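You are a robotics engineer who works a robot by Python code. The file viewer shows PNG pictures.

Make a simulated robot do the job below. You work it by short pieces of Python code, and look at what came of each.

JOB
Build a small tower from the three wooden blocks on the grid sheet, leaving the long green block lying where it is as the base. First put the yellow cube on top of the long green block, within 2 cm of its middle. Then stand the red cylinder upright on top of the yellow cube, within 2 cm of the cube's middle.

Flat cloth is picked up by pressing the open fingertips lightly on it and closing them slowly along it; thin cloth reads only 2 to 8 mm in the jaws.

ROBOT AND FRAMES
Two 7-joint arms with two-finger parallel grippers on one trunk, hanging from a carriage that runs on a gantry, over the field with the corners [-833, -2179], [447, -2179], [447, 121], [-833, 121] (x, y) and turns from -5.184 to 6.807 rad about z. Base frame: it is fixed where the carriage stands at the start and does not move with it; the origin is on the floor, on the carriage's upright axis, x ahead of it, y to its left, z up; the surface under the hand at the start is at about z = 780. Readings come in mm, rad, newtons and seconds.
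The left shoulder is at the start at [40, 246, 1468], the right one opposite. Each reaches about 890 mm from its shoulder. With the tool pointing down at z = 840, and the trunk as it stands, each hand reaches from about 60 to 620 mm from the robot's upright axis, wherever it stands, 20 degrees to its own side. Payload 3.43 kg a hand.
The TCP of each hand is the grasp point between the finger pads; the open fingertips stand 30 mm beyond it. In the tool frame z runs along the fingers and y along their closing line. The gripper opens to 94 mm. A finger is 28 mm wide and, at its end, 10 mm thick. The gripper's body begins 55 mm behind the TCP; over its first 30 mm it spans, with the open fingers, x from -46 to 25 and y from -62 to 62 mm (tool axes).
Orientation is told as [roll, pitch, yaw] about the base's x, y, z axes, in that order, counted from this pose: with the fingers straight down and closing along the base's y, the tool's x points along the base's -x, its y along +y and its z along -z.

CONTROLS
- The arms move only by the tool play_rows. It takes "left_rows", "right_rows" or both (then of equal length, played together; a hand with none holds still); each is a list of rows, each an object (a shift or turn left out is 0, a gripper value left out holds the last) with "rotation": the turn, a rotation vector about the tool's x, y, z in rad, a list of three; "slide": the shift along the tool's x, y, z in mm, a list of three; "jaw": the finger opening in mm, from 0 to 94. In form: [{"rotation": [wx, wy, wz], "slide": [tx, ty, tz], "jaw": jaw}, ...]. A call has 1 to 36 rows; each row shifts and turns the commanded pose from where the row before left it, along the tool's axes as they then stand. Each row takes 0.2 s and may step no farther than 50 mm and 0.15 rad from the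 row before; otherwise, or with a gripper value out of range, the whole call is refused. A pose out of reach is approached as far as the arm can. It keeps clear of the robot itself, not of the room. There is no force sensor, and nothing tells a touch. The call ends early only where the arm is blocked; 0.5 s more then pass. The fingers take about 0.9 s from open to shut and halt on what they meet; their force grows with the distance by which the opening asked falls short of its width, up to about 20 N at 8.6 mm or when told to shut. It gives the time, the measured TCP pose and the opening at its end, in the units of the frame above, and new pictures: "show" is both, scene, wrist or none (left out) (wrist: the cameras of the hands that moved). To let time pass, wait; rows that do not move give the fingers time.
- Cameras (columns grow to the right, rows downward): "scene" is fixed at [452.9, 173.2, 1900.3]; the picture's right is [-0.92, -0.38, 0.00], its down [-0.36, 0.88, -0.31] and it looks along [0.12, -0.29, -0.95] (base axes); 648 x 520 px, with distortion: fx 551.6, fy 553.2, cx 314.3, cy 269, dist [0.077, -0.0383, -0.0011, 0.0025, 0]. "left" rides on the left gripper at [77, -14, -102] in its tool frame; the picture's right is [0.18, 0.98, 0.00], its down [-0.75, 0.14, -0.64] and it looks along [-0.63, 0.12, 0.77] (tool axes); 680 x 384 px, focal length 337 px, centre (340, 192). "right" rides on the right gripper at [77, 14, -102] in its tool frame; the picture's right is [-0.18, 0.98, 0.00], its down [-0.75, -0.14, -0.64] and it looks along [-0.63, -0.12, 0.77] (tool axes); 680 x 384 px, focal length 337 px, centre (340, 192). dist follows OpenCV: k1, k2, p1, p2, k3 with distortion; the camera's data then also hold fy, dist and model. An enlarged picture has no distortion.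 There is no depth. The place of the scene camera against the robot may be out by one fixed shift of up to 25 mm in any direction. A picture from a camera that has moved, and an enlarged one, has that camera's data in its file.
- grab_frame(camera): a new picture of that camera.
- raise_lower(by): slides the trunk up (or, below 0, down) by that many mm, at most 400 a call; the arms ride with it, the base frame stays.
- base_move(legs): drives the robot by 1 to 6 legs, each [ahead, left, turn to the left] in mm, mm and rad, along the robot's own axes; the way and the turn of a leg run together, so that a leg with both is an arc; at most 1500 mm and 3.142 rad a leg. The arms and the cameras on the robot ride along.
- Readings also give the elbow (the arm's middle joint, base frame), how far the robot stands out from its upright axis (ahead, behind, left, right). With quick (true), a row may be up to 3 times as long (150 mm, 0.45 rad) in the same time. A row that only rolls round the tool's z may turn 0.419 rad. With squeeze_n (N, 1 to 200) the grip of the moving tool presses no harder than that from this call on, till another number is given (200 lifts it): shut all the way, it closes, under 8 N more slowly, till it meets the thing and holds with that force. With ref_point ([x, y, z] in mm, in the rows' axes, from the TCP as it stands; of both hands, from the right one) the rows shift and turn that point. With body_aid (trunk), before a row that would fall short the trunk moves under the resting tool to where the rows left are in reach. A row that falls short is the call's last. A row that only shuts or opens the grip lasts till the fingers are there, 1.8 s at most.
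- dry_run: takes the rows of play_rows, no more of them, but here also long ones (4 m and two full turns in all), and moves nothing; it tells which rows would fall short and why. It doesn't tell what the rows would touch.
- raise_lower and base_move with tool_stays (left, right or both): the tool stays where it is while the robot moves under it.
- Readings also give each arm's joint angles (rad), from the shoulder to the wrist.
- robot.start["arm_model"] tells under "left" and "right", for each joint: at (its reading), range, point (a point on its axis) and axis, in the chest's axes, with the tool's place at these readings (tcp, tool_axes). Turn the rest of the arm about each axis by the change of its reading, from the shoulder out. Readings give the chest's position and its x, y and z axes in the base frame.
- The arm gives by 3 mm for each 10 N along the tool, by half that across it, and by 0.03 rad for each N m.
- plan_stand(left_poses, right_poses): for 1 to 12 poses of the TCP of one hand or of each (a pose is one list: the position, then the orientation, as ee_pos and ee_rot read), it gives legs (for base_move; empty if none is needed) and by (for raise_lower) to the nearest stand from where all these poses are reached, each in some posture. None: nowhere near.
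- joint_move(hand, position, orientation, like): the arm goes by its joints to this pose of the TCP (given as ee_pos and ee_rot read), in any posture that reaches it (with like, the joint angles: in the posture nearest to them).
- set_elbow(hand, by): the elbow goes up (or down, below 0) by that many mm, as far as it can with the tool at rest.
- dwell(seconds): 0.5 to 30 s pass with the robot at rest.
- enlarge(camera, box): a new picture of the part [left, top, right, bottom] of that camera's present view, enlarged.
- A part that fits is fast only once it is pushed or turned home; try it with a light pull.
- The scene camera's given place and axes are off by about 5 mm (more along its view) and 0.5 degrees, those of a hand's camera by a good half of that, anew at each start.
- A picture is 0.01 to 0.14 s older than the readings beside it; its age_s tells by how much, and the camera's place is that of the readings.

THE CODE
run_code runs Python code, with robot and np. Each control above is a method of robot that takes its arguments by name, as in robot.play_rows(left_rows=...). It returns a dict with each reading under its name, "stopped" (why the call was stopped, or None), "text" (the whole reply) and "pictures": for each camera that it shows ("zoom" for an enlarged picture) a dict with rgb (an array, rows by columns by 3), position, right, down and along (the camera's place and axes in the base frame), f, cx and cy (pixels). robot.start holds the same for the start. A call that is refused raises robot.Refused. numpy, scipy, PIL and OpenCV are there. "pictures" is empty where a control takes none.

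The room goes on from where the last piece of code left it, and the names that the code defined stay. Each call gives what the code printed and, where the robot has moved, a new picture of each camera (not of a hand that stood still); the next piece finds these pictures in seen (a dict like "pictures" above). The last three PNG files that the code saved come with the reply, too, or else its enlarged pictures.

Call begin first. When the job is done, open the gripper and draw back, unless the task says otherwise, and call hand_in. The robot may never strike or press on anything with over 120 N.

Request:
begin()

```text
The code runs in /workdir/runs/start0.
clock: 0.0
left_ee_pos: [477.9, 520.1, 1019.0]
left_ee_rot: [0.0, 0.002, -0.001]
left_opening: 94.3
left_joint angles: [0.326, 0.22, 0.466, 1.386, 0.201, -1.778, -0.707]
left_elbow: [171.6, 331.0, 1165.7]
right_ee_pos: [521.3, -366.4, 987.4]
right_ee_rot: [0.0, 0.001, 0.002]
right_opening: 94.2
right_joint angles: [0.307, 0.072, 0.251, 1.403, -0.061, -1.719, -0.201]
right_elbow: [169.6, -279.0, 1153.5]
trunk travel left (down, up): [-621.0, 160.0]
robot x, y, heading: [-2.6, 2.7, -0.001]
stands out: [568.0, 94.0, 583.0, 428.0]
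chest position: [0.9, -0.9, 1466.9]
chest axes: [[1.0, 0.0, 0.0], [0.0, 1.0, 0.0], [0.0, 0.0, 1.0]]
at 0 s; pictures: scene, right, left
```

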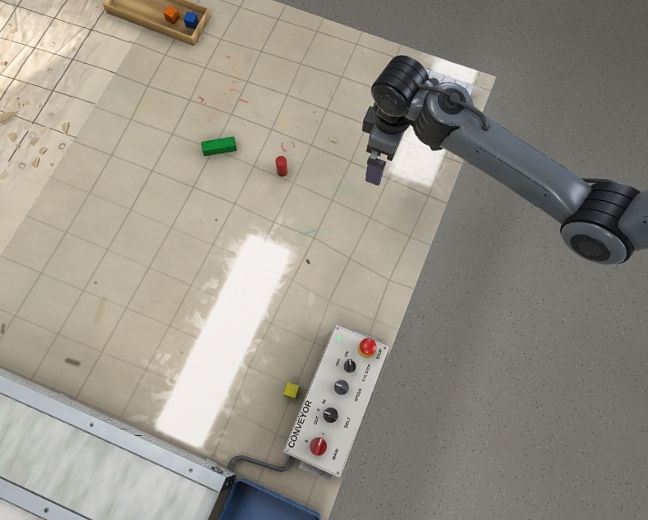

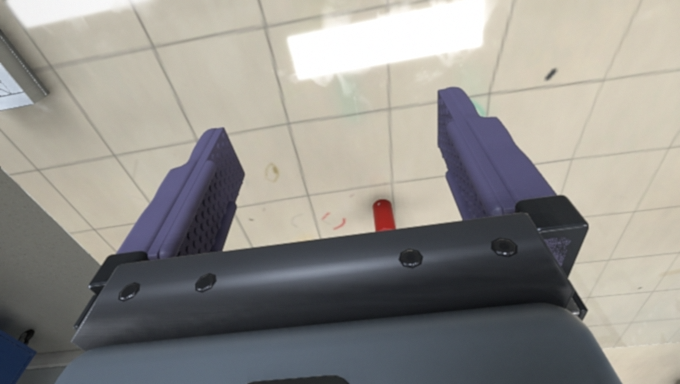

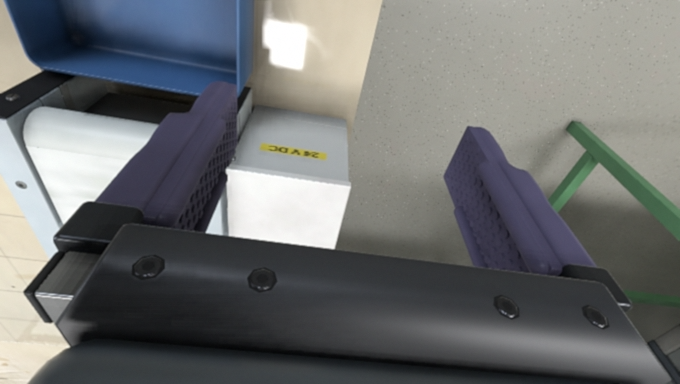

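```python
import numpy as np, cv2
from PIL import Image
print(robot.start.keys())
for k,v in robot.start['pictures'].items():
    print(k,{a:b for a,b in v.items() if a!='rgb'})
print(robot.start['arm_model'])
z1=robot.enlarge(camera='scene',box=[180,110,320,200])
z2=robot.enlarge(camera='scene',box=[250,320,400,480])
z3=robot.enlarge(camera='scene',box=[340,20,520,200])
print({a:b for a,b in z1['pictures']['zoom'].items() if a!='rgb'})
```

```text
dict_keys(['stopped', 'text', 'clock', 'left_ee_pos', 'left_ee_rot', 'left_opening', 'left_joint angles', 'left_elbow', 'right_ee_pos', 'right_ee_rot', 'right_opening', 'right_joint angles', 'right_elbow', 'trunk travel left (down, up)', 'robot x, y, heading', 'stands out', 'chest position', 'chest axes', 'pictures', 'arm_model'])
scene {'position': array([ 452.9,  173.2, 1900.3]), 'right': array([-0.924 , -0.3824,  0.    ]), 'down': array([-0.3634,  0.8782, -0.3108]), 'along': array([ 0.1188, -0.2872, -0.9505]), 'f': 551.6, 'cx': 314.3, 'cy': 269.0, 'fy': 553.2, 'dist': array([ 0.077 , -0.0383, -0.0011,  0.0025,  0.    ]), 'model': 'radial', 'age_s': 0.086}
right {'position': array([ 443.3, -352.5, 1089.9]), 'right': array([0.1842, 0.9829, 0.0017]), 'down': array([ 0.7527, -0.1422,  0.6429]), 'along': array([ 0.6321, -0.1172, -0.7659]), 'f': 336.7, 'cx': 340.0, 'cy': 192.0, 'age_s': 0.038}
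left {'position': array([ 401.2,  505.9, 1119.7]), 'right': array([-1.846e-01,  9.828e-01,  8.000e-04]), 'down': array([0.7533, 0.141 , 0.6423]), 'along': array([ 0.6312,  0.1192, -0.7664]), 'f': 336.7, 'cx': 340.0, 'cy': 192.0, 'age_s': 0.034}
{'left': {'at': [0.32603, 0.22061, 0.46513, 1.38527, 0.20159, -1.77867, -0.70703], 'range': [[-1.15192, 2.96706], [-0.40143, 2.56563], [-2.56563, 2.56563], [0.03491, 2.51327], [-1.46608, 1.46608], [-2.00713, 2.00713], [-3.00197, 3.00197]], 'point': [[40.0, 173.2, 0.0], [40.0, 246.2, 0.0], [71.8, 268.4, -93.9], [171.4, 334.0, -301.3], [419.4, 471.4, -274.6], [477.5, 521.1, -258.5], [477.5, 521.1, -313.5]], 'axis': [[0.0, -1.0, 0.0], [0.9473, 0.0, 0.3203], [-0.3126, -0.2189, 0.9243], [0.4876, -0.8721, -0.0416], [-0.1569, -0.1344, 0.9784], [0.6496, -0.7603, -0.0003], [0.0001, -0.0003, 1.0]], 'slides': [False, False, False, False, False, False, False], 'tcp': [477.5, 521.1, -448.5], 'tool_axes': [[-1.0, 0.0, 0.0001], [0.0, 1.0, 0.0003], [-0.0001, 0.0003, -1.0]]}, 'right': {'at': [0.30753, 0.07086, 0.25045, 1.40342, -0.06039, -1.7188, -0.20019], 'range': [[-1.15192, 2.96706], [-0.40143, 2.56563], [-2.56563, 2.56563], [0.03491, 2.51327], [-1.46608, 1.46608], [-2.00713, 2.00713], [-3.00197, 3.00197]], 'point': [[40.0, -173.2, 0.0], [40.0, -246.2, 0.0], [70.7, -253.4, -96.6], [171.0, -277.9, -312.4], [446.0, -351.1, -301.6], [521.7, -366.5, -290.1], [521.7, -366.5, -345.1]], 'axis': [[0.0, -1.0, 0.0], [-0.9531, 0.0, -0.3027], [0.3019, -0.0708, -0.9507], [-0.257, -0.9664, -0.0097], [0.1448, -0.0286, -0.989], [-0.1989, -0.98, -0.0008], [0.0003, 0.0007, -1.0]], 'slides': [False, False, False, False, False, False, False], 'tcp': [521.8, -366.4, -480.1], 'tool_axes': [[-1.0, 0.0001, -0.0003], [0.0001, 1.0, 0.0007], [0.0003, 0.0007, -1.0]]}}
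{'position': array([ 452.9,  173.2, 1900.3]), 'right': array([-0.924 , -0.3824,  0.    ]), 'down': array([-0.3634,  0.8782, -0.3108]), 'along': array([ 0.1188, -0.2872, -0.9505]), 'f': 2563.0, 'cx': 621.6, 'cy': 784.4, 'age_s': 0.086}
at 0 s; pictures: 002_zoom.png, 003_zoom.png, 004_zoom.png
```

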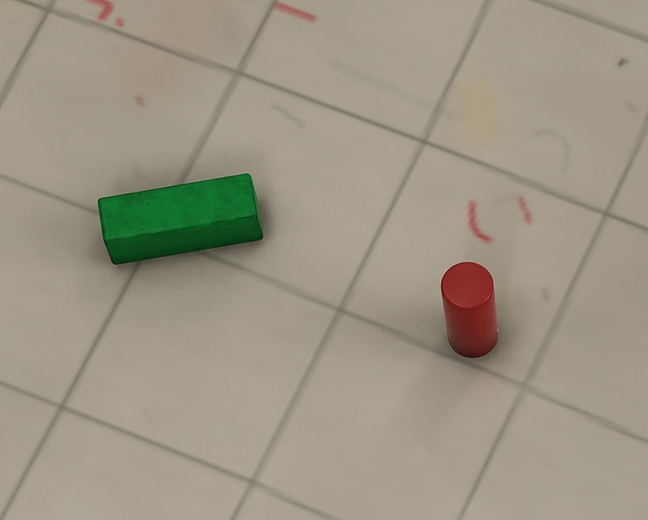

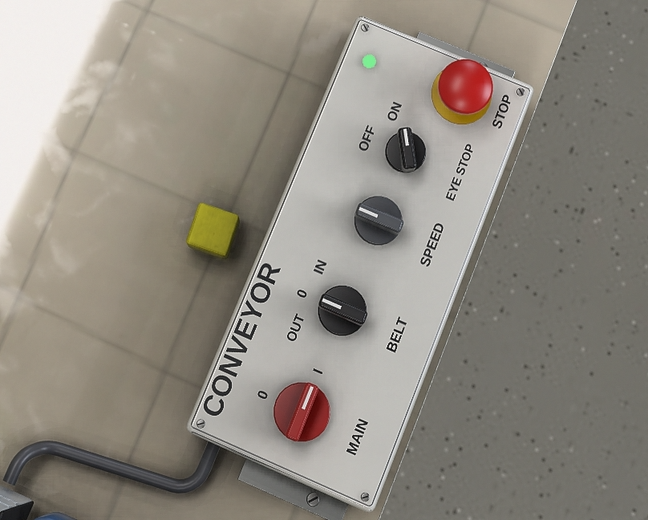

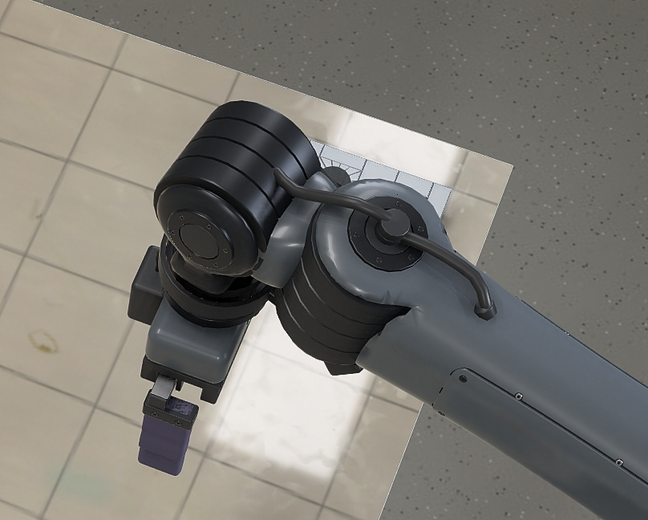

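```python
from scipy.spatial.transform import Rotation as Rot
def ray(p,u,v):
    if 'dist' in p and p.get('dist') is not None:
        K=np.array([[p['f'],0,p['cx']],[0,p.get('fy',p['f']),p['cy']],[0,0,1]])
        x,y=cv2.undistortPoints(np.array([[[u,v]]],float),K,np.array(p['dist']))[0,0]
    else:
        x=(u-p['cx'])/p['f']; y=(v-p['cy'])/p['f']
    d=np.array(p['along'])+x*np.array(p['right'])+y*np.array(p['down'])
    return np.array(p['position'],float),d/np.linalg.norm(d)
def onz(p,u,v,z):
    o,d=ray(p,u,v); return o+d*(z-o[2])/d[2]
def proj(p,X):
    d=np.array(X,float)-p['position']
    c=np.array([d@p['right'],d@p['down'],d@p['along']])
    if p.get('dist') is not None:
        K=np.array([[p['f'],0,p['cx']],[0,p.get('fy',p['f']),p['cy']],[0,0,1]])
        return cv2.projectPoints(c.reshape(1,3),np.zeros(3),np.zeros(3),K,np.array(p['dist']))[0][0,0]
    return np.array([p['cx']+p['f']*c[0]/c[2],p['cy']+p['f']*c[1]/c[2]])
def tri(rs):
    A=np.zeros((3,3));b=np.zeros(3)
    for o,d in rs:
        M=np.eye(3)-np.outer(d,d);A+=M;b+=M@o
    X=np.linalg.solve(A,b)
    return X,[np.linalg.norm(np.cross(X-o,d)) for o,d in rs]
np.set_printoptions(precision=2,suppress=True)
Z1=z1['pictures']['zoom'];Z2=z2['pictures']['zoom'];Z3=z3['pictures']['zoom']
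print('green bottom',onz(Z1,114,264,780),onz(Z1,263,239,780))
print('green top',[onz(Z1,u,v,810) for u,v in [(98,199),(250,173),(258,215),(105,240)]])
print('red base',onz(Z1,472,335,780),'top',onz(Z1,467,284,830))
print('yellow',[onz(Z2,u,v,810) for u,v in [(198,202),(239,209),(228,253),(187,243)]])
print('box',[onz(Z2,u,v,850) for u,v in [(360,16),(533,87),(372,512),(187,431)]])
S=robot.start['pictures']['scene']
print('tbl',[onz(S,u,v,780) for u,v in [(495,76),(330,515),(440,75)]])
print(proj(S,[521.3,-366.4,987.4]))
R=robot.start['pictures']['right']
print(onz(R,382,207,780))
```

```text
green bottom [ 927.06 -318.88  780.  ] [ 865.13 -359.58  780.  ]
green top [array([ 937.07, -334.65,  810.  ]), array([ 875.23, -375.77,  810.  ]), array([ 861.85, -356.27,  810.  ]), array([ 924.07, -315.76,  810.  ])]
red base [ 748.54 -350.52  780.  ] top [ 748.18 -350.74  830.  ]
yellow [array([551.08,  76.91, 810.  ]), array([527.05,  71.39, 810.  ]), array([523.08,  97.3 , 810.  ]), array([547.62, 101.22, 810.  ])]
box [array([502.19, -55.24, 850.  ]), array([393.59, -54.66, 850.  ]), array([394.56, 196.56, 850.  ]), array([503.83, 196.66, 850.  ])]
tbl [array([ 381.65, -770.58,  780.  ]), array([384.48, 263.96, 780.  ]), array([ 502.24, -725.9 ,  780.  ])]
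[391.43 152.9 ]
[ 732.83 -352.89  780.  ]
at 0 s; pictures: none, as the robot has not moved
```

```python
R0=np.diag([-1.,1,-1])
def Rof(rpy): return Rot.from_euler('xyz',rpy).as_matrix()@R0
def rpyof(R): return Rot.from_matrix(R@R0.T).as_euler('xyz')
state=dict(robot.start)
def upd(r):
    global state
    state={**state,**{k:v for k,v in r.items() if k!='pictures'}}
    return r
def pose(h='right'): return np.array(state[h+'_ee_pos'],float),Rof(state[h+'_ee_rot'])
def mkrows(p0,R_0,p1,R_1,step=30,rstep=0.12,jaw=None):
    p1=np.array(p1,float)
    rv=Rot.from_matrix(R_0.T@R_1).as_rotvec()
    n=int(max(1,np.ceil(np.linalg.norm(p1-p0)/step),np.ceil(np.linalg.norm(rv)/rstep)))
    rows=[];Rc=R_0.copy();dR=Rot.from_rotvec(rv/n).as_matrix()
    for i in range(n):
        row={'rotation':(rv/n).tolist(),'slide':(Rc.T@((p1-p0)/n)).tolist()}
        if jaw is not None: row['jaw']=jaw
        rows.append(row);Rc=Rc@dR
    return rows
def rep(r,h='right'):
    print('stopped:',r['stopped'],'| pos',r[h+'_ee_pos'],'rot',r[h+'_ee_rot'],'open',r[h+'_opening'],'t',r['clock'])
def go(p1,rpy=None,h='right',step=30,rstep=0.12,jaw=None,show=None,dry=False,**kw):
    p0,R_0=pose(h)
    R_1=R_0 if rpy is None else Rof(rpy)
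    rows=mkrows(p0,R_0,p1,R_1,step,rstep,jaw)
    if dry:
        r=robot.dry_run(**{h+'_rows':rows});print(r['text']);return r
    for i in range(0,len(rows),36):
        a={h+'_rows':rows[i:i+36],**kw}
        if show:a['show']=show
        r=upd(robot.play_rows(**a))
        if r['stopped']:break
    rep(r,h);return r
go([470,60,1020],[0,0,0],dry=True)
```

```text
right hand would fall short: row 14 (row 14: the arm would meet the robot's body; short by 26.0 mm and 0.0 rad; another posture of the arm reaches the last pose; with body_aid the robot looks for a place from which the rows are in reach)
at 0 s; pictures: scene
```

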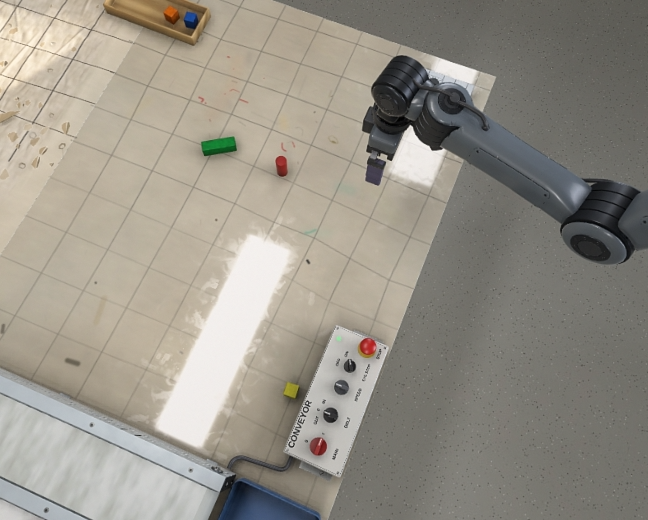

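```python
go([478,520,1060],[0,0,0],h='left')
r=go([450,100,1040],[0,0,0],h='left',dry=True)
```

```text
stopped: None | pos [477.2, 520.3, 1060.5] rot [0.0, 0.002, -0.001] open 94.3 t 1.1
left hand would fall short: row 3, 4, 5, 6, 7, 8, 9, 10, 11, 12, 13, 14, 15 (row 3: the arm would meet the robot's body; short by 18.0 mm and 0.0 rad; another posture of the arm reaches the last pose; with body_aid the robot looks for a place from which the rows are in reach)
at 1 s; pictures: scene, left
```

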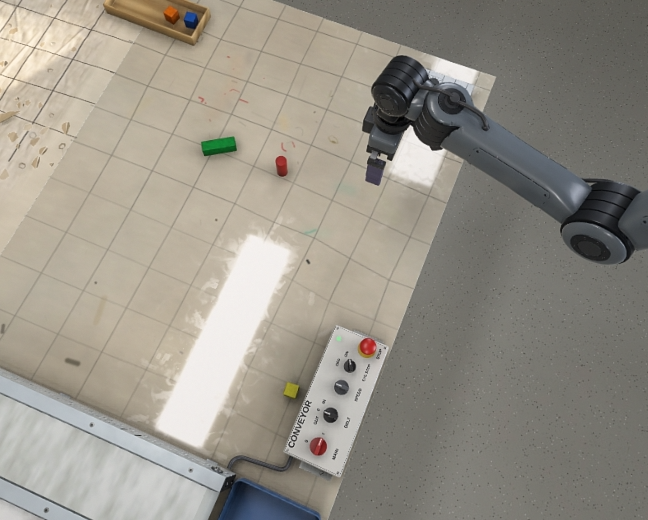

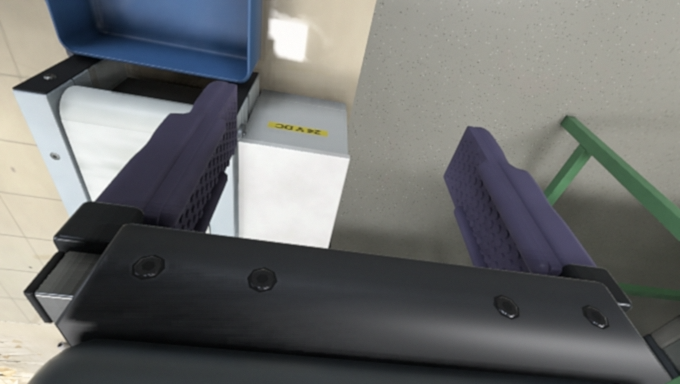

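```python
r=upd(robot.raise_lower(by=50));rep(r,'left')
r=upd(robot.base_move(legs=[[0,-330,0]]));print(r['text'])
```

```text
stopped: None | pos [476.9, 521.7, 1110.3] rot [0.0, 0.002, -0.001] open 94.3 t 2.3
clock: 4.7
left_ee_pos: [474.2, 196.6, 1110.5]
left_ee_rot: [0.0, 0.002, 0.007]
left_opening: 94.3
left_joint angles: [0.339, 0.246, 0.449, 1.47, 0.201, -1.887, -0.695]
left_elbow: [173.1, 19.2, 1218.8]
right_ee_pos: [524.7, -691.0, 1038.1]
right_ee_rot: [0.0, -0.001, 0.008]
right_opening: 94.2
right_joint angles: [0.307, 0.07, 0.251, 1.405, -0.065, -1.721, -0.197]
right_elbow: [175.5, -605.2, 1206.1]
trunk travel left (down, up): [-670.0, 111.0]
robot x, y, heading: [3.0, -325.5, 0.014]
stands out: [568.0, 94.0, 583.0, 429.0]
chest position: [0.8, -325.9, 1517.0]
chest axes: [[1.0, 0.0063, 0.0], [-0.0063, 1.0, -0.0001], [0.0, 0.0001, 1.0]]
at 5 s; pictures: scene, right, left
```

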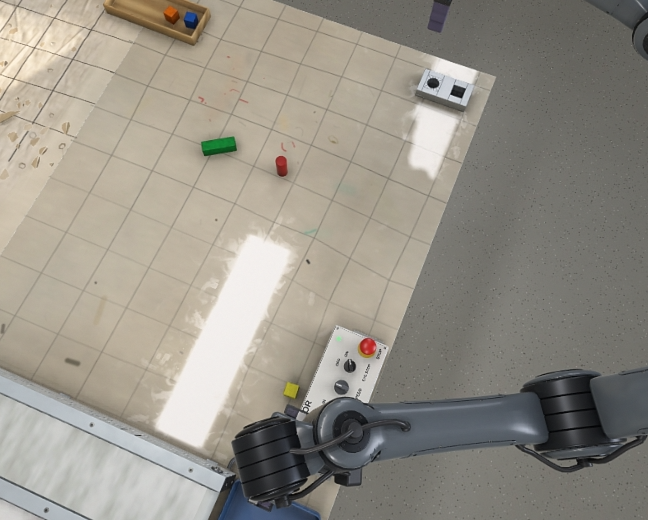

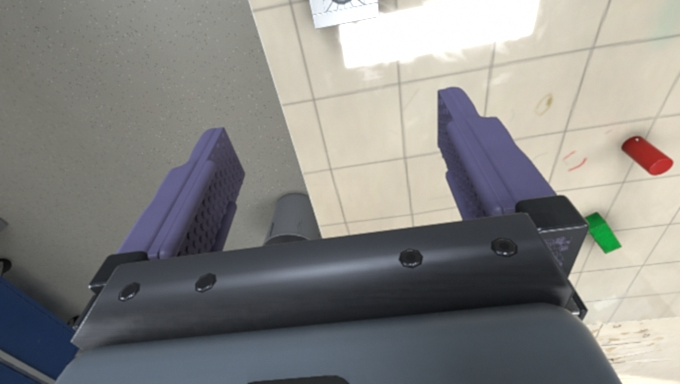

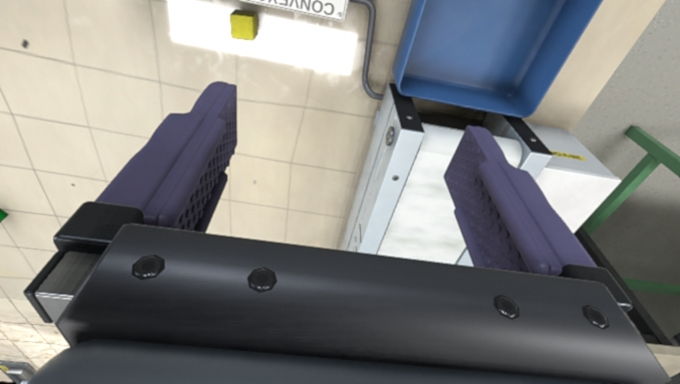

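```python
La=seen['left'];Ra=seen['right']
print(onz(La,243,24,795))
r=go([440,90,1020],[0,0,0],h='left',show='both')
Lb=r['pictures']['left']
zb=robot.enlarge(camera='left',box=[230,0,450,124])['pictures']['zoom']
```

```text
[517.   94.1 795. ]
stopped: None | pos [441.3, 92.0, 1020.2] rot [0.001, 0.0, 0.0] open 94.3 t 6.2
at 6 s; pictures: scene, left, 014_zoom.png
```

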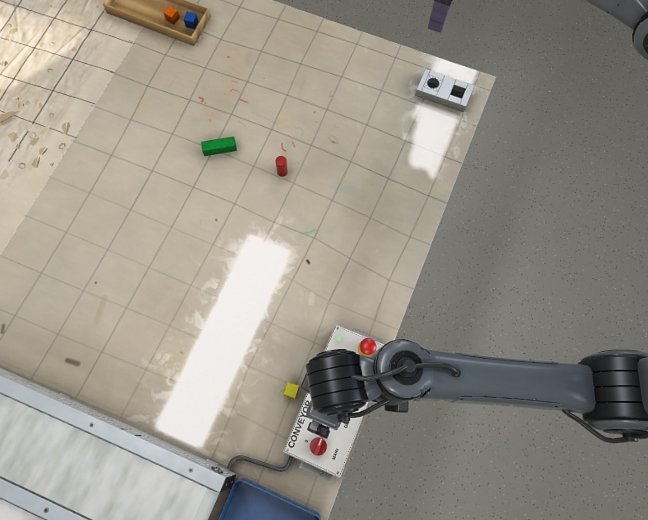

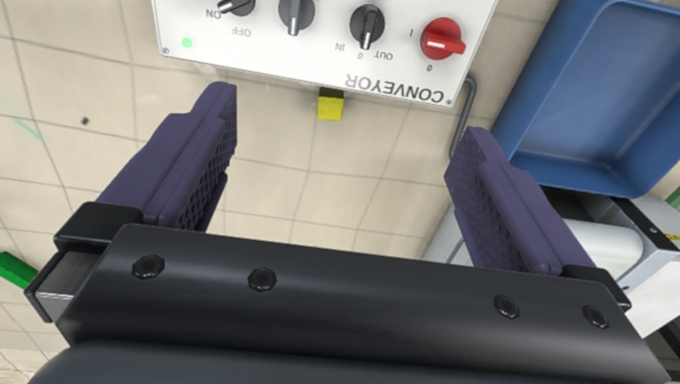

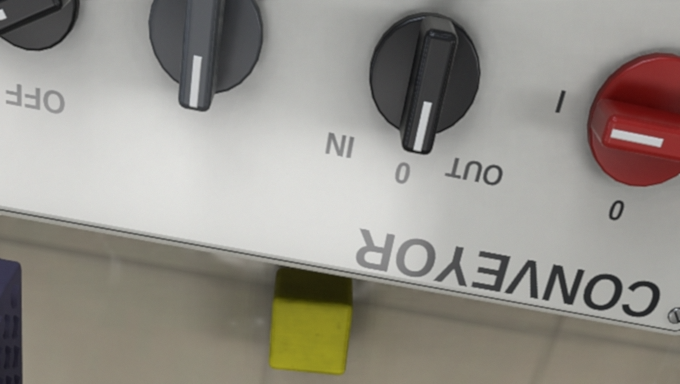

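```python
print('screw C',tri([ray(La,338,14),ray(Lb,449,101)]),tri([ray(Z2,200,424),ray(Lb,449,101)]))
print('screw LED',tri([ray(Z2,364,27),ray(Lb,165.5,50)]))
print('cube',tri([ray(La,243,27),ray(Lb,330,109)]),tri([ray(Z2,213,227),ray(Lb,330,109)]))
go([530,20,1000],[0,0,np.pi/2],h='left',dry=True)
go([530,170,1000],[0,0,-np.pi/2],h='left',dry=True)
print(state['left_joint angles'])
```

```text
screw C (array([477.28, 196.62, 836.59]), [np.float64(0.17836609390505964), np.float64(0.17836609390501332)]) (array([492.18, 197.8 , 818.5 ]), [np.float64(10.340431650455928), np.float64(10.340431650455876)])
screw LED (array([498.68, -66.41, 785.85]), [np.float64(3.1572060766688637), np.float64(3.1572060766689196)])
cube (array([518.57,  95.34, 804.61]), [np.float64(1.3611355336228854), np.float64(1.3611355336229594)]) (array([537.8 ,  90.3 , 772.92]), [np.float64(6.691576116458938), np.float64(6.691576116458992)])
every row is in reach
every row is in reach
[0.115, 0.08, 0.314, 1.588, 0.248, -1.726, -0.574]
at 6 s; pictures: scene
```

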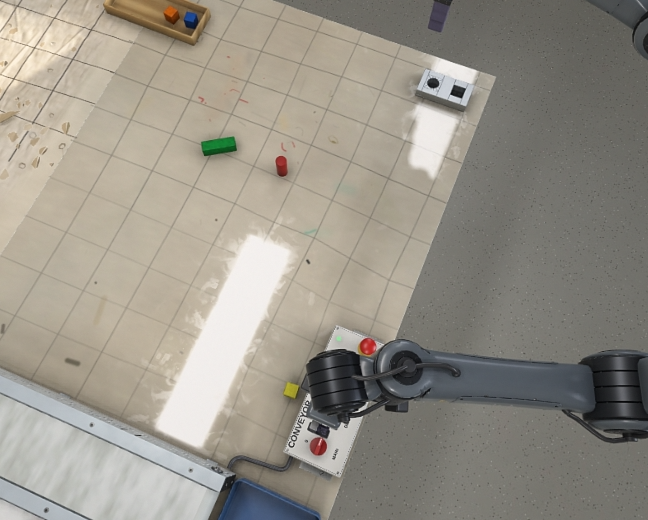

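```python
r=go([515,10,975],[0,0,np.pi/2],h='left',show='both')
Lc=r['pictures']['left']
print(proj(Lc,[518,95,805]))
u,v=proj(Lc,[518,95,805])
zc=robot.enlarge(camera='left',box=[int(u-70),int(v-40),int(u+70),int(v+40)])['pictures']['zoom']
```

```text
stopped: None | pos [515.2, 9.4, 976.1] rot [-0.001, -0.002, 1.571] open 94.3 t 9.4
[319.1  138.56]
at 9 s; pictures: scene, left, 020_zoom.png
```

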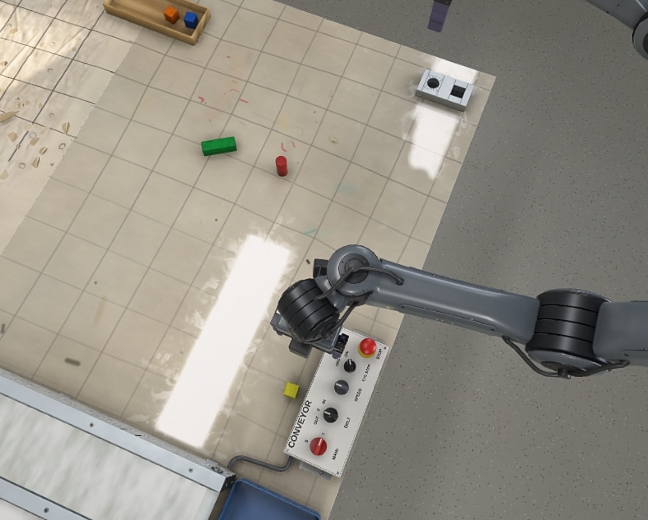

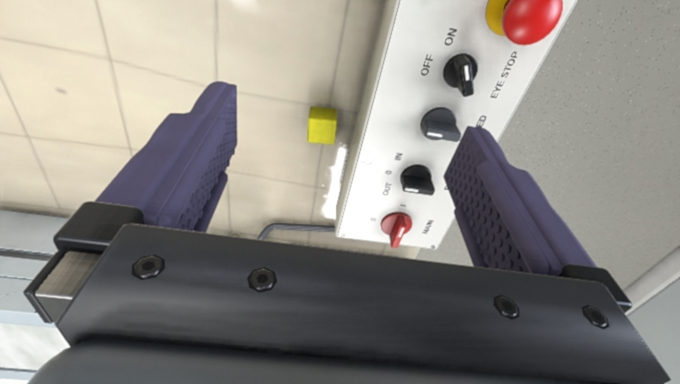

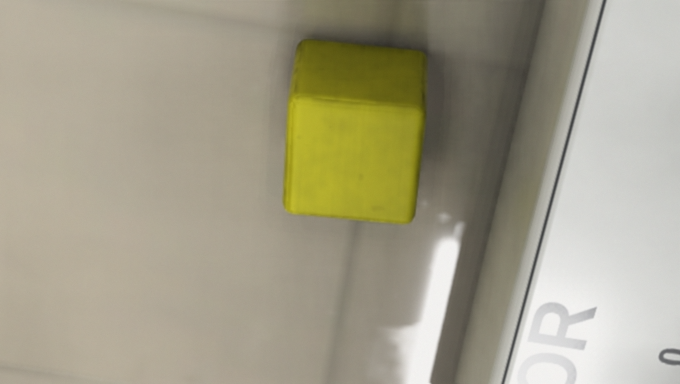

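```python
# top corners: zb: near(-x) edge y=298..306, far y=368..375
# zb: left=-y
cb={'-x-y':(273,298),'-x+y':(352,305),'+x+y':(345,375),'+x-y':(269,368)}
cc={'-x-y':(424,107),'-x+y':(414,224),'+x+y':(283,212),'+x-y':(290,95)}
for k in cb: print(k,tri([ray(zb,*cb[k]),ray(zc,*cc[k])]), onz(zc,*cc[k],805),onz(zb,*cb[k],805))
print('bottom',onz(zc,298,40,780),onz(zc,427,51,780))
print('screw',tri([ray(Lb,449,101),ray(Lc,341,235)]))
print('main knob tip',tri([ray(Lb,457,47),ray(Lc,398,236)]))
print('belt knob tip',tri([ray(Lb,369,41),ray(Lc,413,186)]))
print('edge',onz(zc,598,0,837),onz(zc,490,384,837),'foot',onz(zc,545,0,780),onz(zc,452,384,780))
```

```text
-x-y (array([507.35,  78.61, 801.17]), [np.float64(3.5711361325231343), np.float64(3.5711361325231645)]) [505.45  73.55 805.  ] [508.44  81.04 805.  ]
-x+y (array([504.77, 104.14, 801.73]), [np.float64(3.5680465631713787), np.float64(3.5680465631713325)]) [502.89  98.93 805.  ] [506.18 106.35 805.  ]
+x+y (array([530.67, 106.9 , 800.36]), [np.float64(3.411431668298225), np.float64(3.4114316682982206)]) [528.49 100.92 805.  ] [531.15 108.78 805.  ]
+x-y (array([532.56,  80.96, 800.71]), [np.float64(3.490826336901955), np.float64(3.490826336901882)]) [530.27  75.66 805.  ] [533.2   83.23 805.  ]
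bottom [530.33  76.79 780.  ] [504.88  74.44 780.  ]
screw (array([479.28, 199.23, 826.76]), [np.float64(2.05313307401612), np.float64(2.053133074016179)])
main knob tip (array([426.35, 178.05, 841.91]), [np.float64(5.947499335920795), np.float64(5.947499335920797)])
belt knob tip (array([434.09, 108.35, 845.42]), [np.float64(5.54802520399229), np.float64(5.548025203992349)])
edge [484.68  33.48 837.  ] [485.95 110.97 837.  ] foot [484.27  59.72 780.  ] [484.38 155.38 780.  ]
at 9 s; pictures: none, as the robot has not moved
```

```python
print(state['left_joint angles'])
views=[]
def snap(h,X,half=60):
    p=robot.grab_frame(camera=h)['pictures'][h]
    u,v=proj(p,X)
    hh=half*384/680
    l=int(np.clip(u-half,0,680-2*half));t=int(np.clip(v-hh,0,384-2*hh))
    z=robot.enlarge(camera=h,box=[l,t,l+2*half,int(t+2*hh)])['pictures']['zoom']
    return p,z
go([560,130,975],[0,0,0],h='left')
r=go([535,150,960],[0,0,-np.pi/2],h='left')
Ld,zd=snap('left',[519,90,800])
r=go([500,90,930],[0,0,0.087],h='left')
Le,ze=snap('left',[519,90,800])
```

```text
[0.38, -0.019, 0.105, 1.152, 0.939, -1.499, 0.536]
stopped: None | pos [560.1, 127.7, 973.5] rot [0.001, 0.0, 0.002] open 94.3 t 12.7
stopped: None | pos [534.8, 150.6, 958.5] rot [0.002, 0.004, -1.574] open 94.3 t 15.9
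stopped: None | pos [498.5, 90.8, 930.9] rot [-0.007, 0.004, 0.09] open 94.3 t 19.2
at 19 s; pictures: scene, left, 025_zoom.png, 028_zoom.png
```

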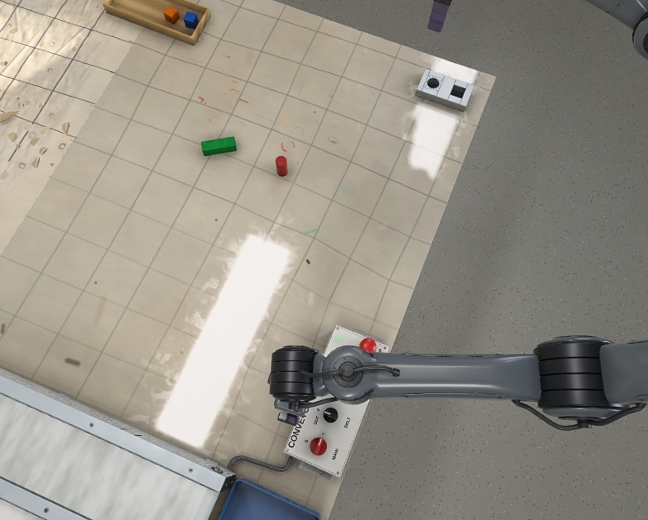

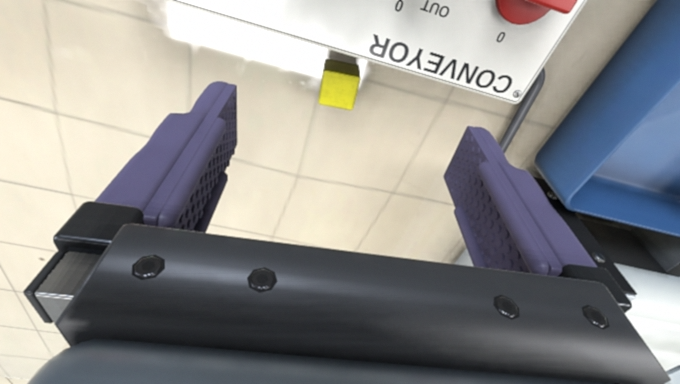

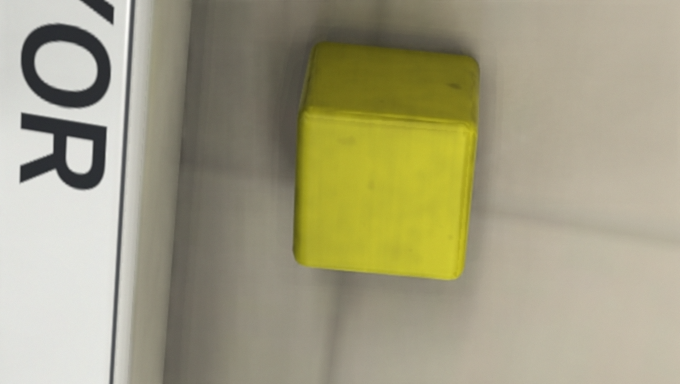

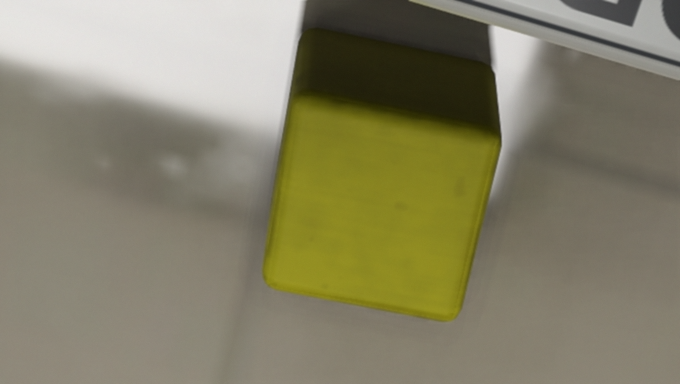

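```python
from scipy.optimize import least_squares
def corr(p,c):
    M=np.array([p['right'],p['down'],p['along']]).T
    M2=M@Rot.from_rotvec(c[:3]).as_matrix()
    q=dict(p);q['right'],q['down'],q['along']=M2.T;q['position']=np.array(p['position'])+M@c[3:6]
    return q
obsL=[]
def addc(z,d):
    for k,uv in d.items(): obsL.append((z,k,uv))
addc(zb,{(-1,-1,1):(273,298),(-1,1,1):(352,305),(1,1,1):(345,375),(1,-1,1):(269,368)})
addc(zc,{(-1,-1,1):(425,107),(-1,1,1):(414,224),(1,1,1):(282,212),(1,-1,1):(290,95),(1,-1,0):(298,39),(-1,-1,0):(428,51)})
addc(zd,{(-1,1,1):(301,108),(1,1,1):(476,122),(1,-1,1):(463,281),(-1,-1,1):(293,265),(-1,1,0):(314,41),(1,1,0):(480,56)})
addc(ze,{(-1,-1,1):(291,93),(-1,1,1):(502,134),(1,1,1):(459,323),(1,-1,1):(261,286),(-1,-1,0):(302,26),(-1,1,0):(494,65)})
def cubept(q,k):
    x,y,z0,yaw,s=q
    c,sn=np.cos(yaw),np.sin(yaw)
    a,b=k[0]*s/2,k[1]*s/2
    return np.array([x+c*a-sn*b,y+sn*a+c*b,z0+k[2]*s])
def res(w):
    c=w[:6];q=w[6:11];out=[]
    for z,k,uv in obsL:
        out+=list((proj(corr(z,c),cubept(q,k))-uv)/z['f']*337/0.7)
    out+=list(c[:3]/0.005)+list(c[3:]/3)
    return np.array(out)
s=least_squares(res,[0,0,0,0,0,0,519,90,780,0.08,25],x_scale=[.01]*3+[1]*6+[.01,1])
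np.set_printoptions(precision=3,suppress=True)
print(s.x,s.cost);print(np.sqrt(np.diag(np.linalg.inv(s.jac.T@s.jac))));print(s.fun)
cL=s.x[:6];cube=s.x[6:]
```

```text
[  0.011  -0.001  -0.001  -3.66    0.265   0.189 520.833  90.813 768.557
   0.084  26.197] 9.861087459545265
[0.004 0.003 0.005 0.909 2.137 2.454 0.196 0.177 4.746 0.009 0.352]
[ 0.35  -1.557  0.516 -1.306 -0.033 -0.545  0.091 -0.477 -0.021  0.671
 -0.382  0.589  0.368  0.785 -0.422  0.502  0.023 -0.631 -0.584 -0.602
 -0.167  0.439  0.27   0.95   0.011 -0.004  0.75   0.425  0.183 -0.501
 -0.113 -0.418  0.768  0.239 -0.624  0.135 -1.027  0.254  0.278  0.575
  0.172 -0.044 -0.497 -0.243  2.127 -0.2   -0.221 -1.22   0.088  0.063]
at 19 s; pictures: none, as the robot has not moved
```

```python
r=go([520,0,930],[0,0,0.087],h='left')
Lf,zf=snap('left',[521,91,790])
r=go([520,180,960],[0,0,0.087],h='left')
Lg,zg=snap('left',[521,91,790])
```

```text
stopped: None | pos [520.6, -0.1, 930.4] rot [0.001, -0.004, 0.088] open 94.3 t 20.4
stopped: None | pos [521.0, 178.7, 957.4] rot [-0.001, -0.002, 0.081] open 94.3 t 22.2
at 22 s; pictures: scene, left, 032_zoom.png, 035_zoom.png
```

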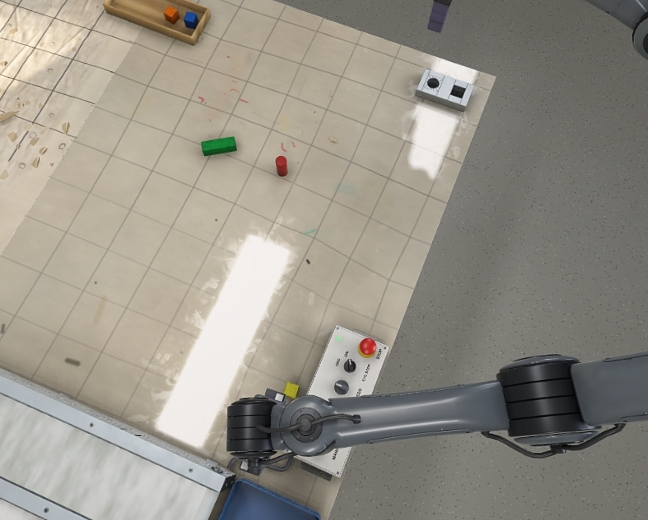

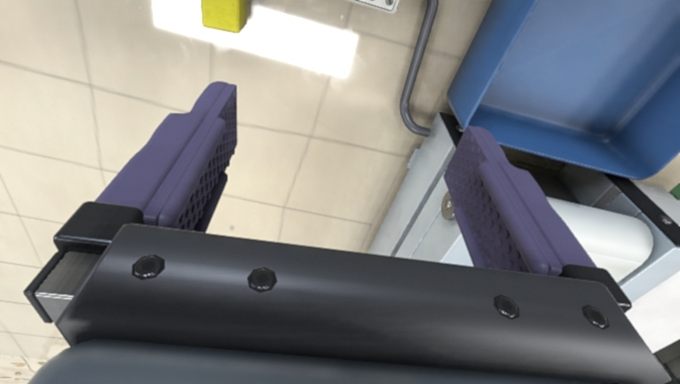

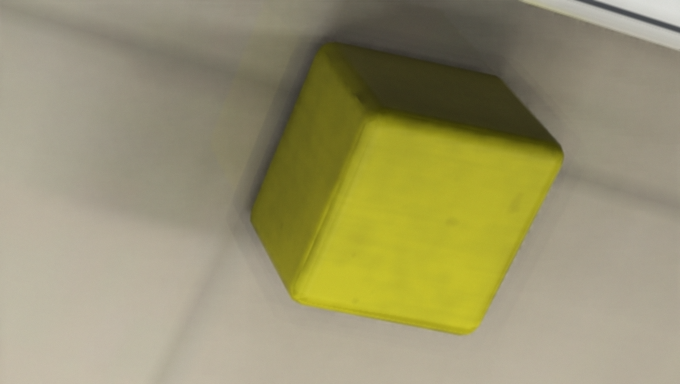

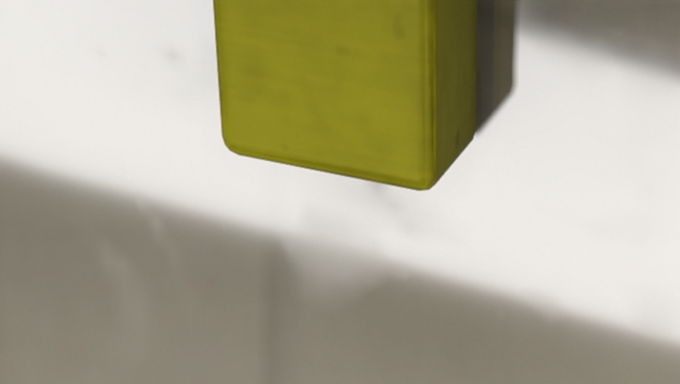

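```python
addc(zf,{(-1,-1,1):(371,108),(-1,1,1):(567,151),(1,1,1):(472,337),(1,-1,1):(292,301),(-1,-1,0):(324,40),(-1,1,0):(497,75),(1,-1,0):(249,219)})
addc(zg,{(1,1,1):(431,192),(1,-1,1):(224,151),(1,1,0):(475,137)})
s=least_squares(res,[0,0,0,0,0,0,519,90,780,0.08,25],x_scale=[.01]*3+[1]*6+[.01,1])
print(s.x,s.cost);print(np.sqrt(np.diag(np.linalg.inv(s.jac.T@s.jac))));print(s.fun)
cL=s.x[:6];cube=s.x[6:]
```

```text
[  0.002  -0.005   0.004  -3.528   3.305   2.846 521.352  90.742 783.638
   0.075  24.811] 24.305516699755298
[0.003 0.003 0.002 0.82  1.982 2.343 0.15  0.149 3.04  0.006 0.13 ]
[ 1.05  -1.756  0.665 -1.5    0.087 -1.353  0.73  -1.291 -0.888  1.589
 -1.248  0.931 -0.103  1.117 -0.874  1.406 -0.458  0.068 -1.415  0.117
  0.487  1.291  0.636  1.839  0.296  0.404  1.316  0.801  0.737  0.037
  0.211  0.162  0.977 -0.233 -0.305 -0.226 -0.872 -0.191  0.367  0.05
  0.345 -0.982 -0.203 -1.064  0.231  0.716  0.149 -0.087  0.139  0.096
 -0.88   0.38  -1.436 -0.768  0.638 -0.1   -1.191  0.012  0.261 -0.74
  0.225 -0.597  0.096 -0.006  0.316 -1.031  0.857 -1.176  1.102  0.949]
at 22 s; pictures: none, as the robot has not moved
```

```python
r=go([521.5,90.7,940],[0,0,0.078],h='left',jaw=56)
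r=go([521.5,90.7,865],[0,0,0.078],h='left',step=20,show='both')
Lh=r['pictures']['left']
def overlay(p,pts,name,sc=2):
    im=cv2.resize(np.ascontiguousarray(p['rgb']),None,fx=sc,fy=sc,interpolation=cv2.INTER_CUBIC)
    for X in pts:
        u,v=proj(p,X);cv2.circle(im,(int(u*sc),int(v*sc)),3,(255,0,255),-1)
    Image.fromarray(im).save(name)
P,Rm=pose('left')
pts=[cubept(cube,(a,b,c)) for a in(-1,1) for b in (-1,1) for c in (0,1)]
o=state['left_opening']/2
pts+=[P+Rm@np.array([a,b*o,30]) for a in(-14,0,14) for b in (-1,1)]
overlay(corr(Lh,cL),pts,'ov.png')
```

```text
stopped: None | pos [520.4, 92.4, 942.8] rot [0.001, -0.004, 0.082] open 56.0 t 23.3
stopped: None | pos [522.3, 92.1, 865.1] rot [-0.005, 0.011, 0.081] open 56.0 t 24.7
at 25 s; pictures: scene, left, ov.png
```

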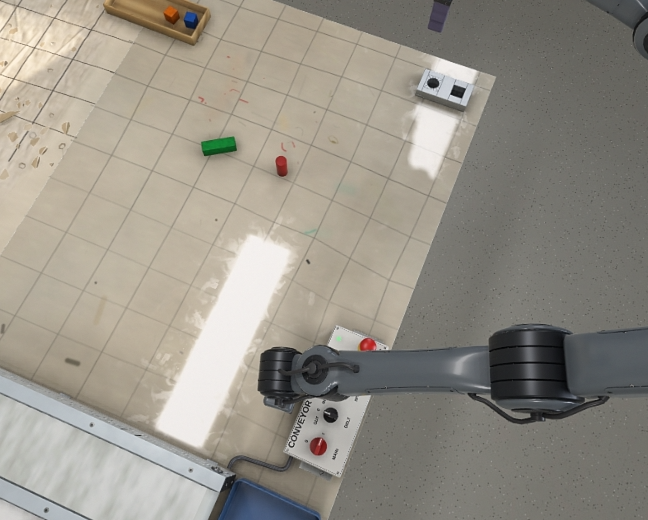

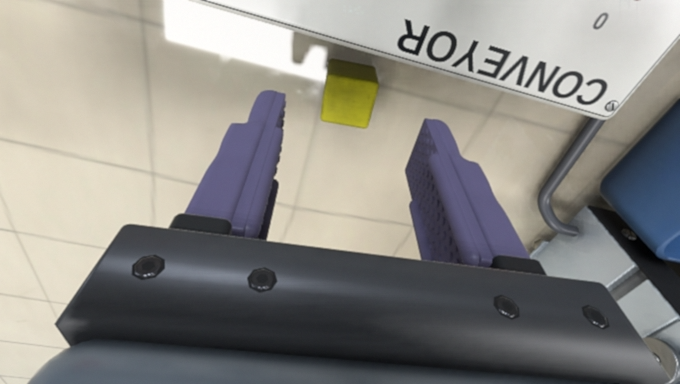

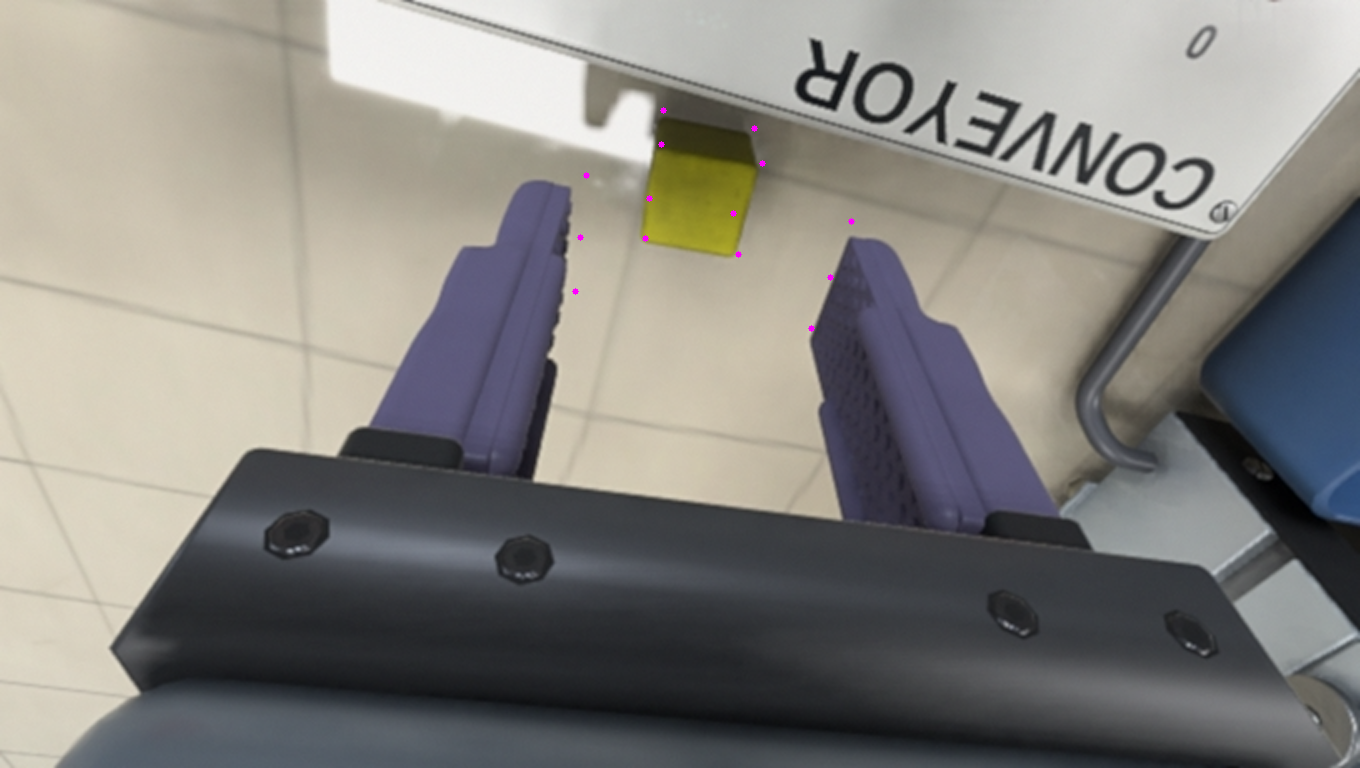

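```python
r=go([522,90.7,838],[0,0,0.078],h='left',step=10)
r=go([522,90.7,817],[0,0,0.078],h='left',step=6,show='both')
Li=r['pictures']['left']
P,Rm=pose('left')
pts=[cubept(cube,(a,b,c)) for a in(-1,1) for b in (-1,1) for c in (0,1)]
pts+=[P+Rm@np.array([a,b*o,30]) for a in(-14,0,14) for b in (-1,1)]
overlay(corr(Li,cL),pts,'ov.png')
```

```text
stopped: None | pos [521.5, 90.1, 844.4] rot [0.008, 0.003, 0.072] open 56.0 t 25.7
stopped: None | pos [520.3, 88.9, 844.5] rot [0.008, 0.001, 0.072] open 56.0 t 26.1
at 26 s; pictures: scene, left, ov.png
```

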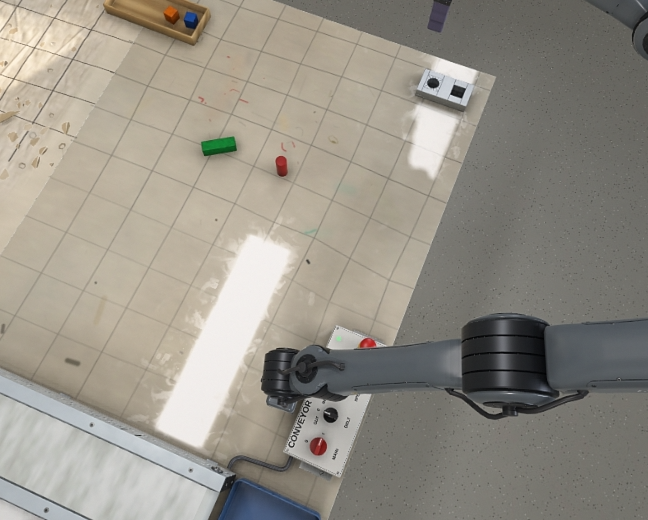

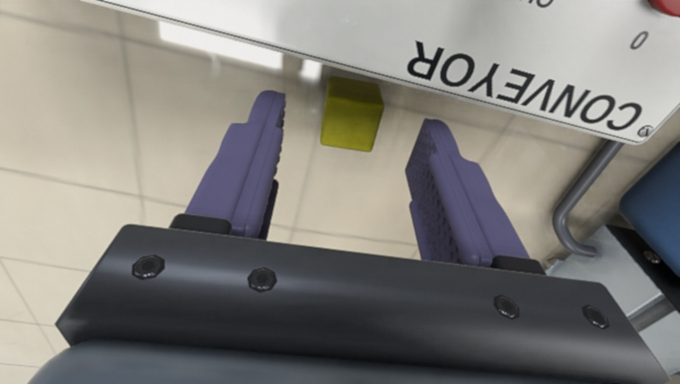

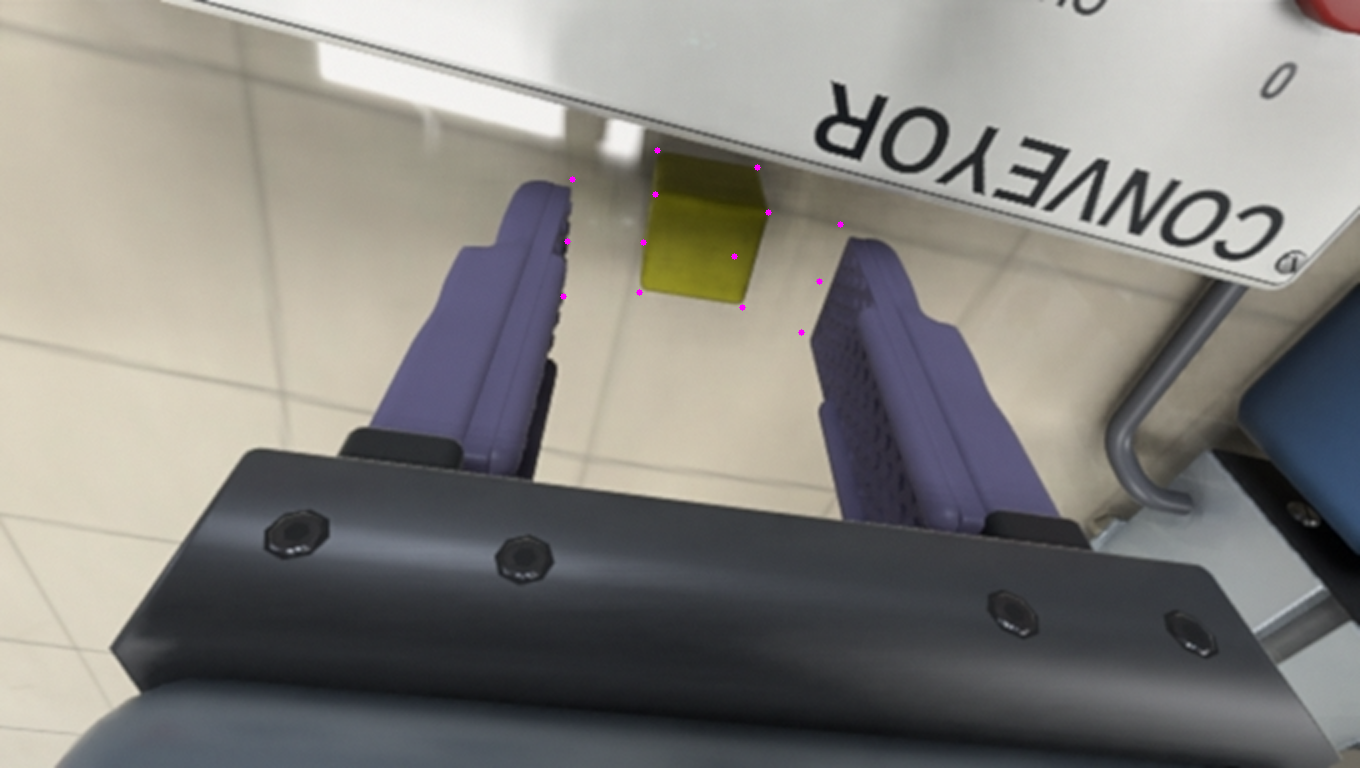

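```python
print(r['text'])
go([522,90.7,817],[0,0,0.078],h='left',step=6,dry=True)
```

```text
clock: 26.1
left_ee_pos: [520.3, 88.9, 844.5]
left_ee_rot: [0.008, 0.001, 0.072]
left_opening: 56.0
left_joint angles: [0.707, 0.223, 0.225, 0.154, -0.019, -0.888, -0.236]
left_elbow: [274.7, 3.1, 1286.5]
left hand out of reach, approached as far as the arm can: row 1 (row 1: the arm is stretched; short by 4.0 mm and 0.0 rad)
right_ee_pos: [524.3, -691.5, 1038.0]
right_ee_rot: [0.0, -0.001, 0.008]
right_opening: 94.2
right_joint angles: [0.307, 0.07, 0.251, 1.405, -0.065, -1.721, -0.197]
right_elbow: [176.5, -604.0, 1205.6]
left joints allow a turn about the tool's z of: [2.793, -3.491]
trunk travel left (down, up): [-670.0, 111.0]
robot x, y, heading: [3.0, -325.9, 0.014]
stands out: [574.0, 94.0, 463.0, 429.0]
chest position: [0.0, -327.8, 1517.2]
chest axes: [[1.0, 0.0064, -0.0003], [-0.0064, 1.0, -0.0001], [0.0003, 0.0001, 1.0]]
left hand would fall short: row 1, 2, 3, 4, 5 (row 1: the arm is stretched; short by 5.0 mm and 0.0 rad; the last pose is in reach with the trunk moved by -150.0 mm; with body_aid the robot looks for a place from which the rows are in reach)
at 26 s; pictures: scene
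```

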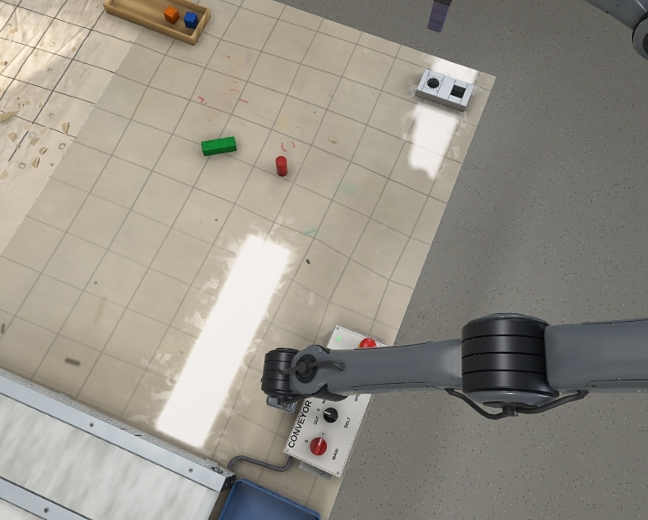

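```python
def rep(r,h='right'):
    print('stopped:',r['stopped'],'| pos',r[h+'_ee_pos'],'rot',r[h+'_ee_rot'],'open',r[h+'_opening'],'t',r['clock'])
    for l in r['text'].split('\n'):
        if 'reach' in l or 'short' in l or 'block' in l: print('  !!',l)
r=go([522,90.7,1000],[0,0,0.078],h='left',step=25)
r=go([524,-691,1075],[0,0,0],h='right',step=25)
r=upd(robot.raise_lower(by=-100));rep(r,'left');rep(r,'right')
r=go([522,90.7,850],[0,0,0.078],h='left',step=15,show='both')
go([522,90.7,815],[0,0,0.078],h='left',step=6,dry=True)
print(state['left_joint angles'])
```

```text
stopped: None | pos [522.2, 91.7, 1001.3] rot [-0.001, -0.001, 0.08] open 56.0 t 28.2
stopped: None | pos [524.5, -691.2, 1074.5] rot [-0.002, -0.003, -0.003] open 94.2 t 30.2
stopped: None | pos [522.8, 91.2, 901.2] rot [-0.001, -0.001, 0.081] open 56.0 t 31.9
stopped: None | pos [525.2, -689.4, 975.1] rot [0.0, -0.003, -0.003] open 94.2 t 31.9
stopped: None | pos [521.8, 91.4, 850.5] rot [-0.001, -0.001, 0.081] open 56.0 t 33.2
every row is in reach
[0.372, 0.124, 0.314, 1.056, 0.005, -1.449, -0.271]
at 33 s; pictures: scene, right, left
```

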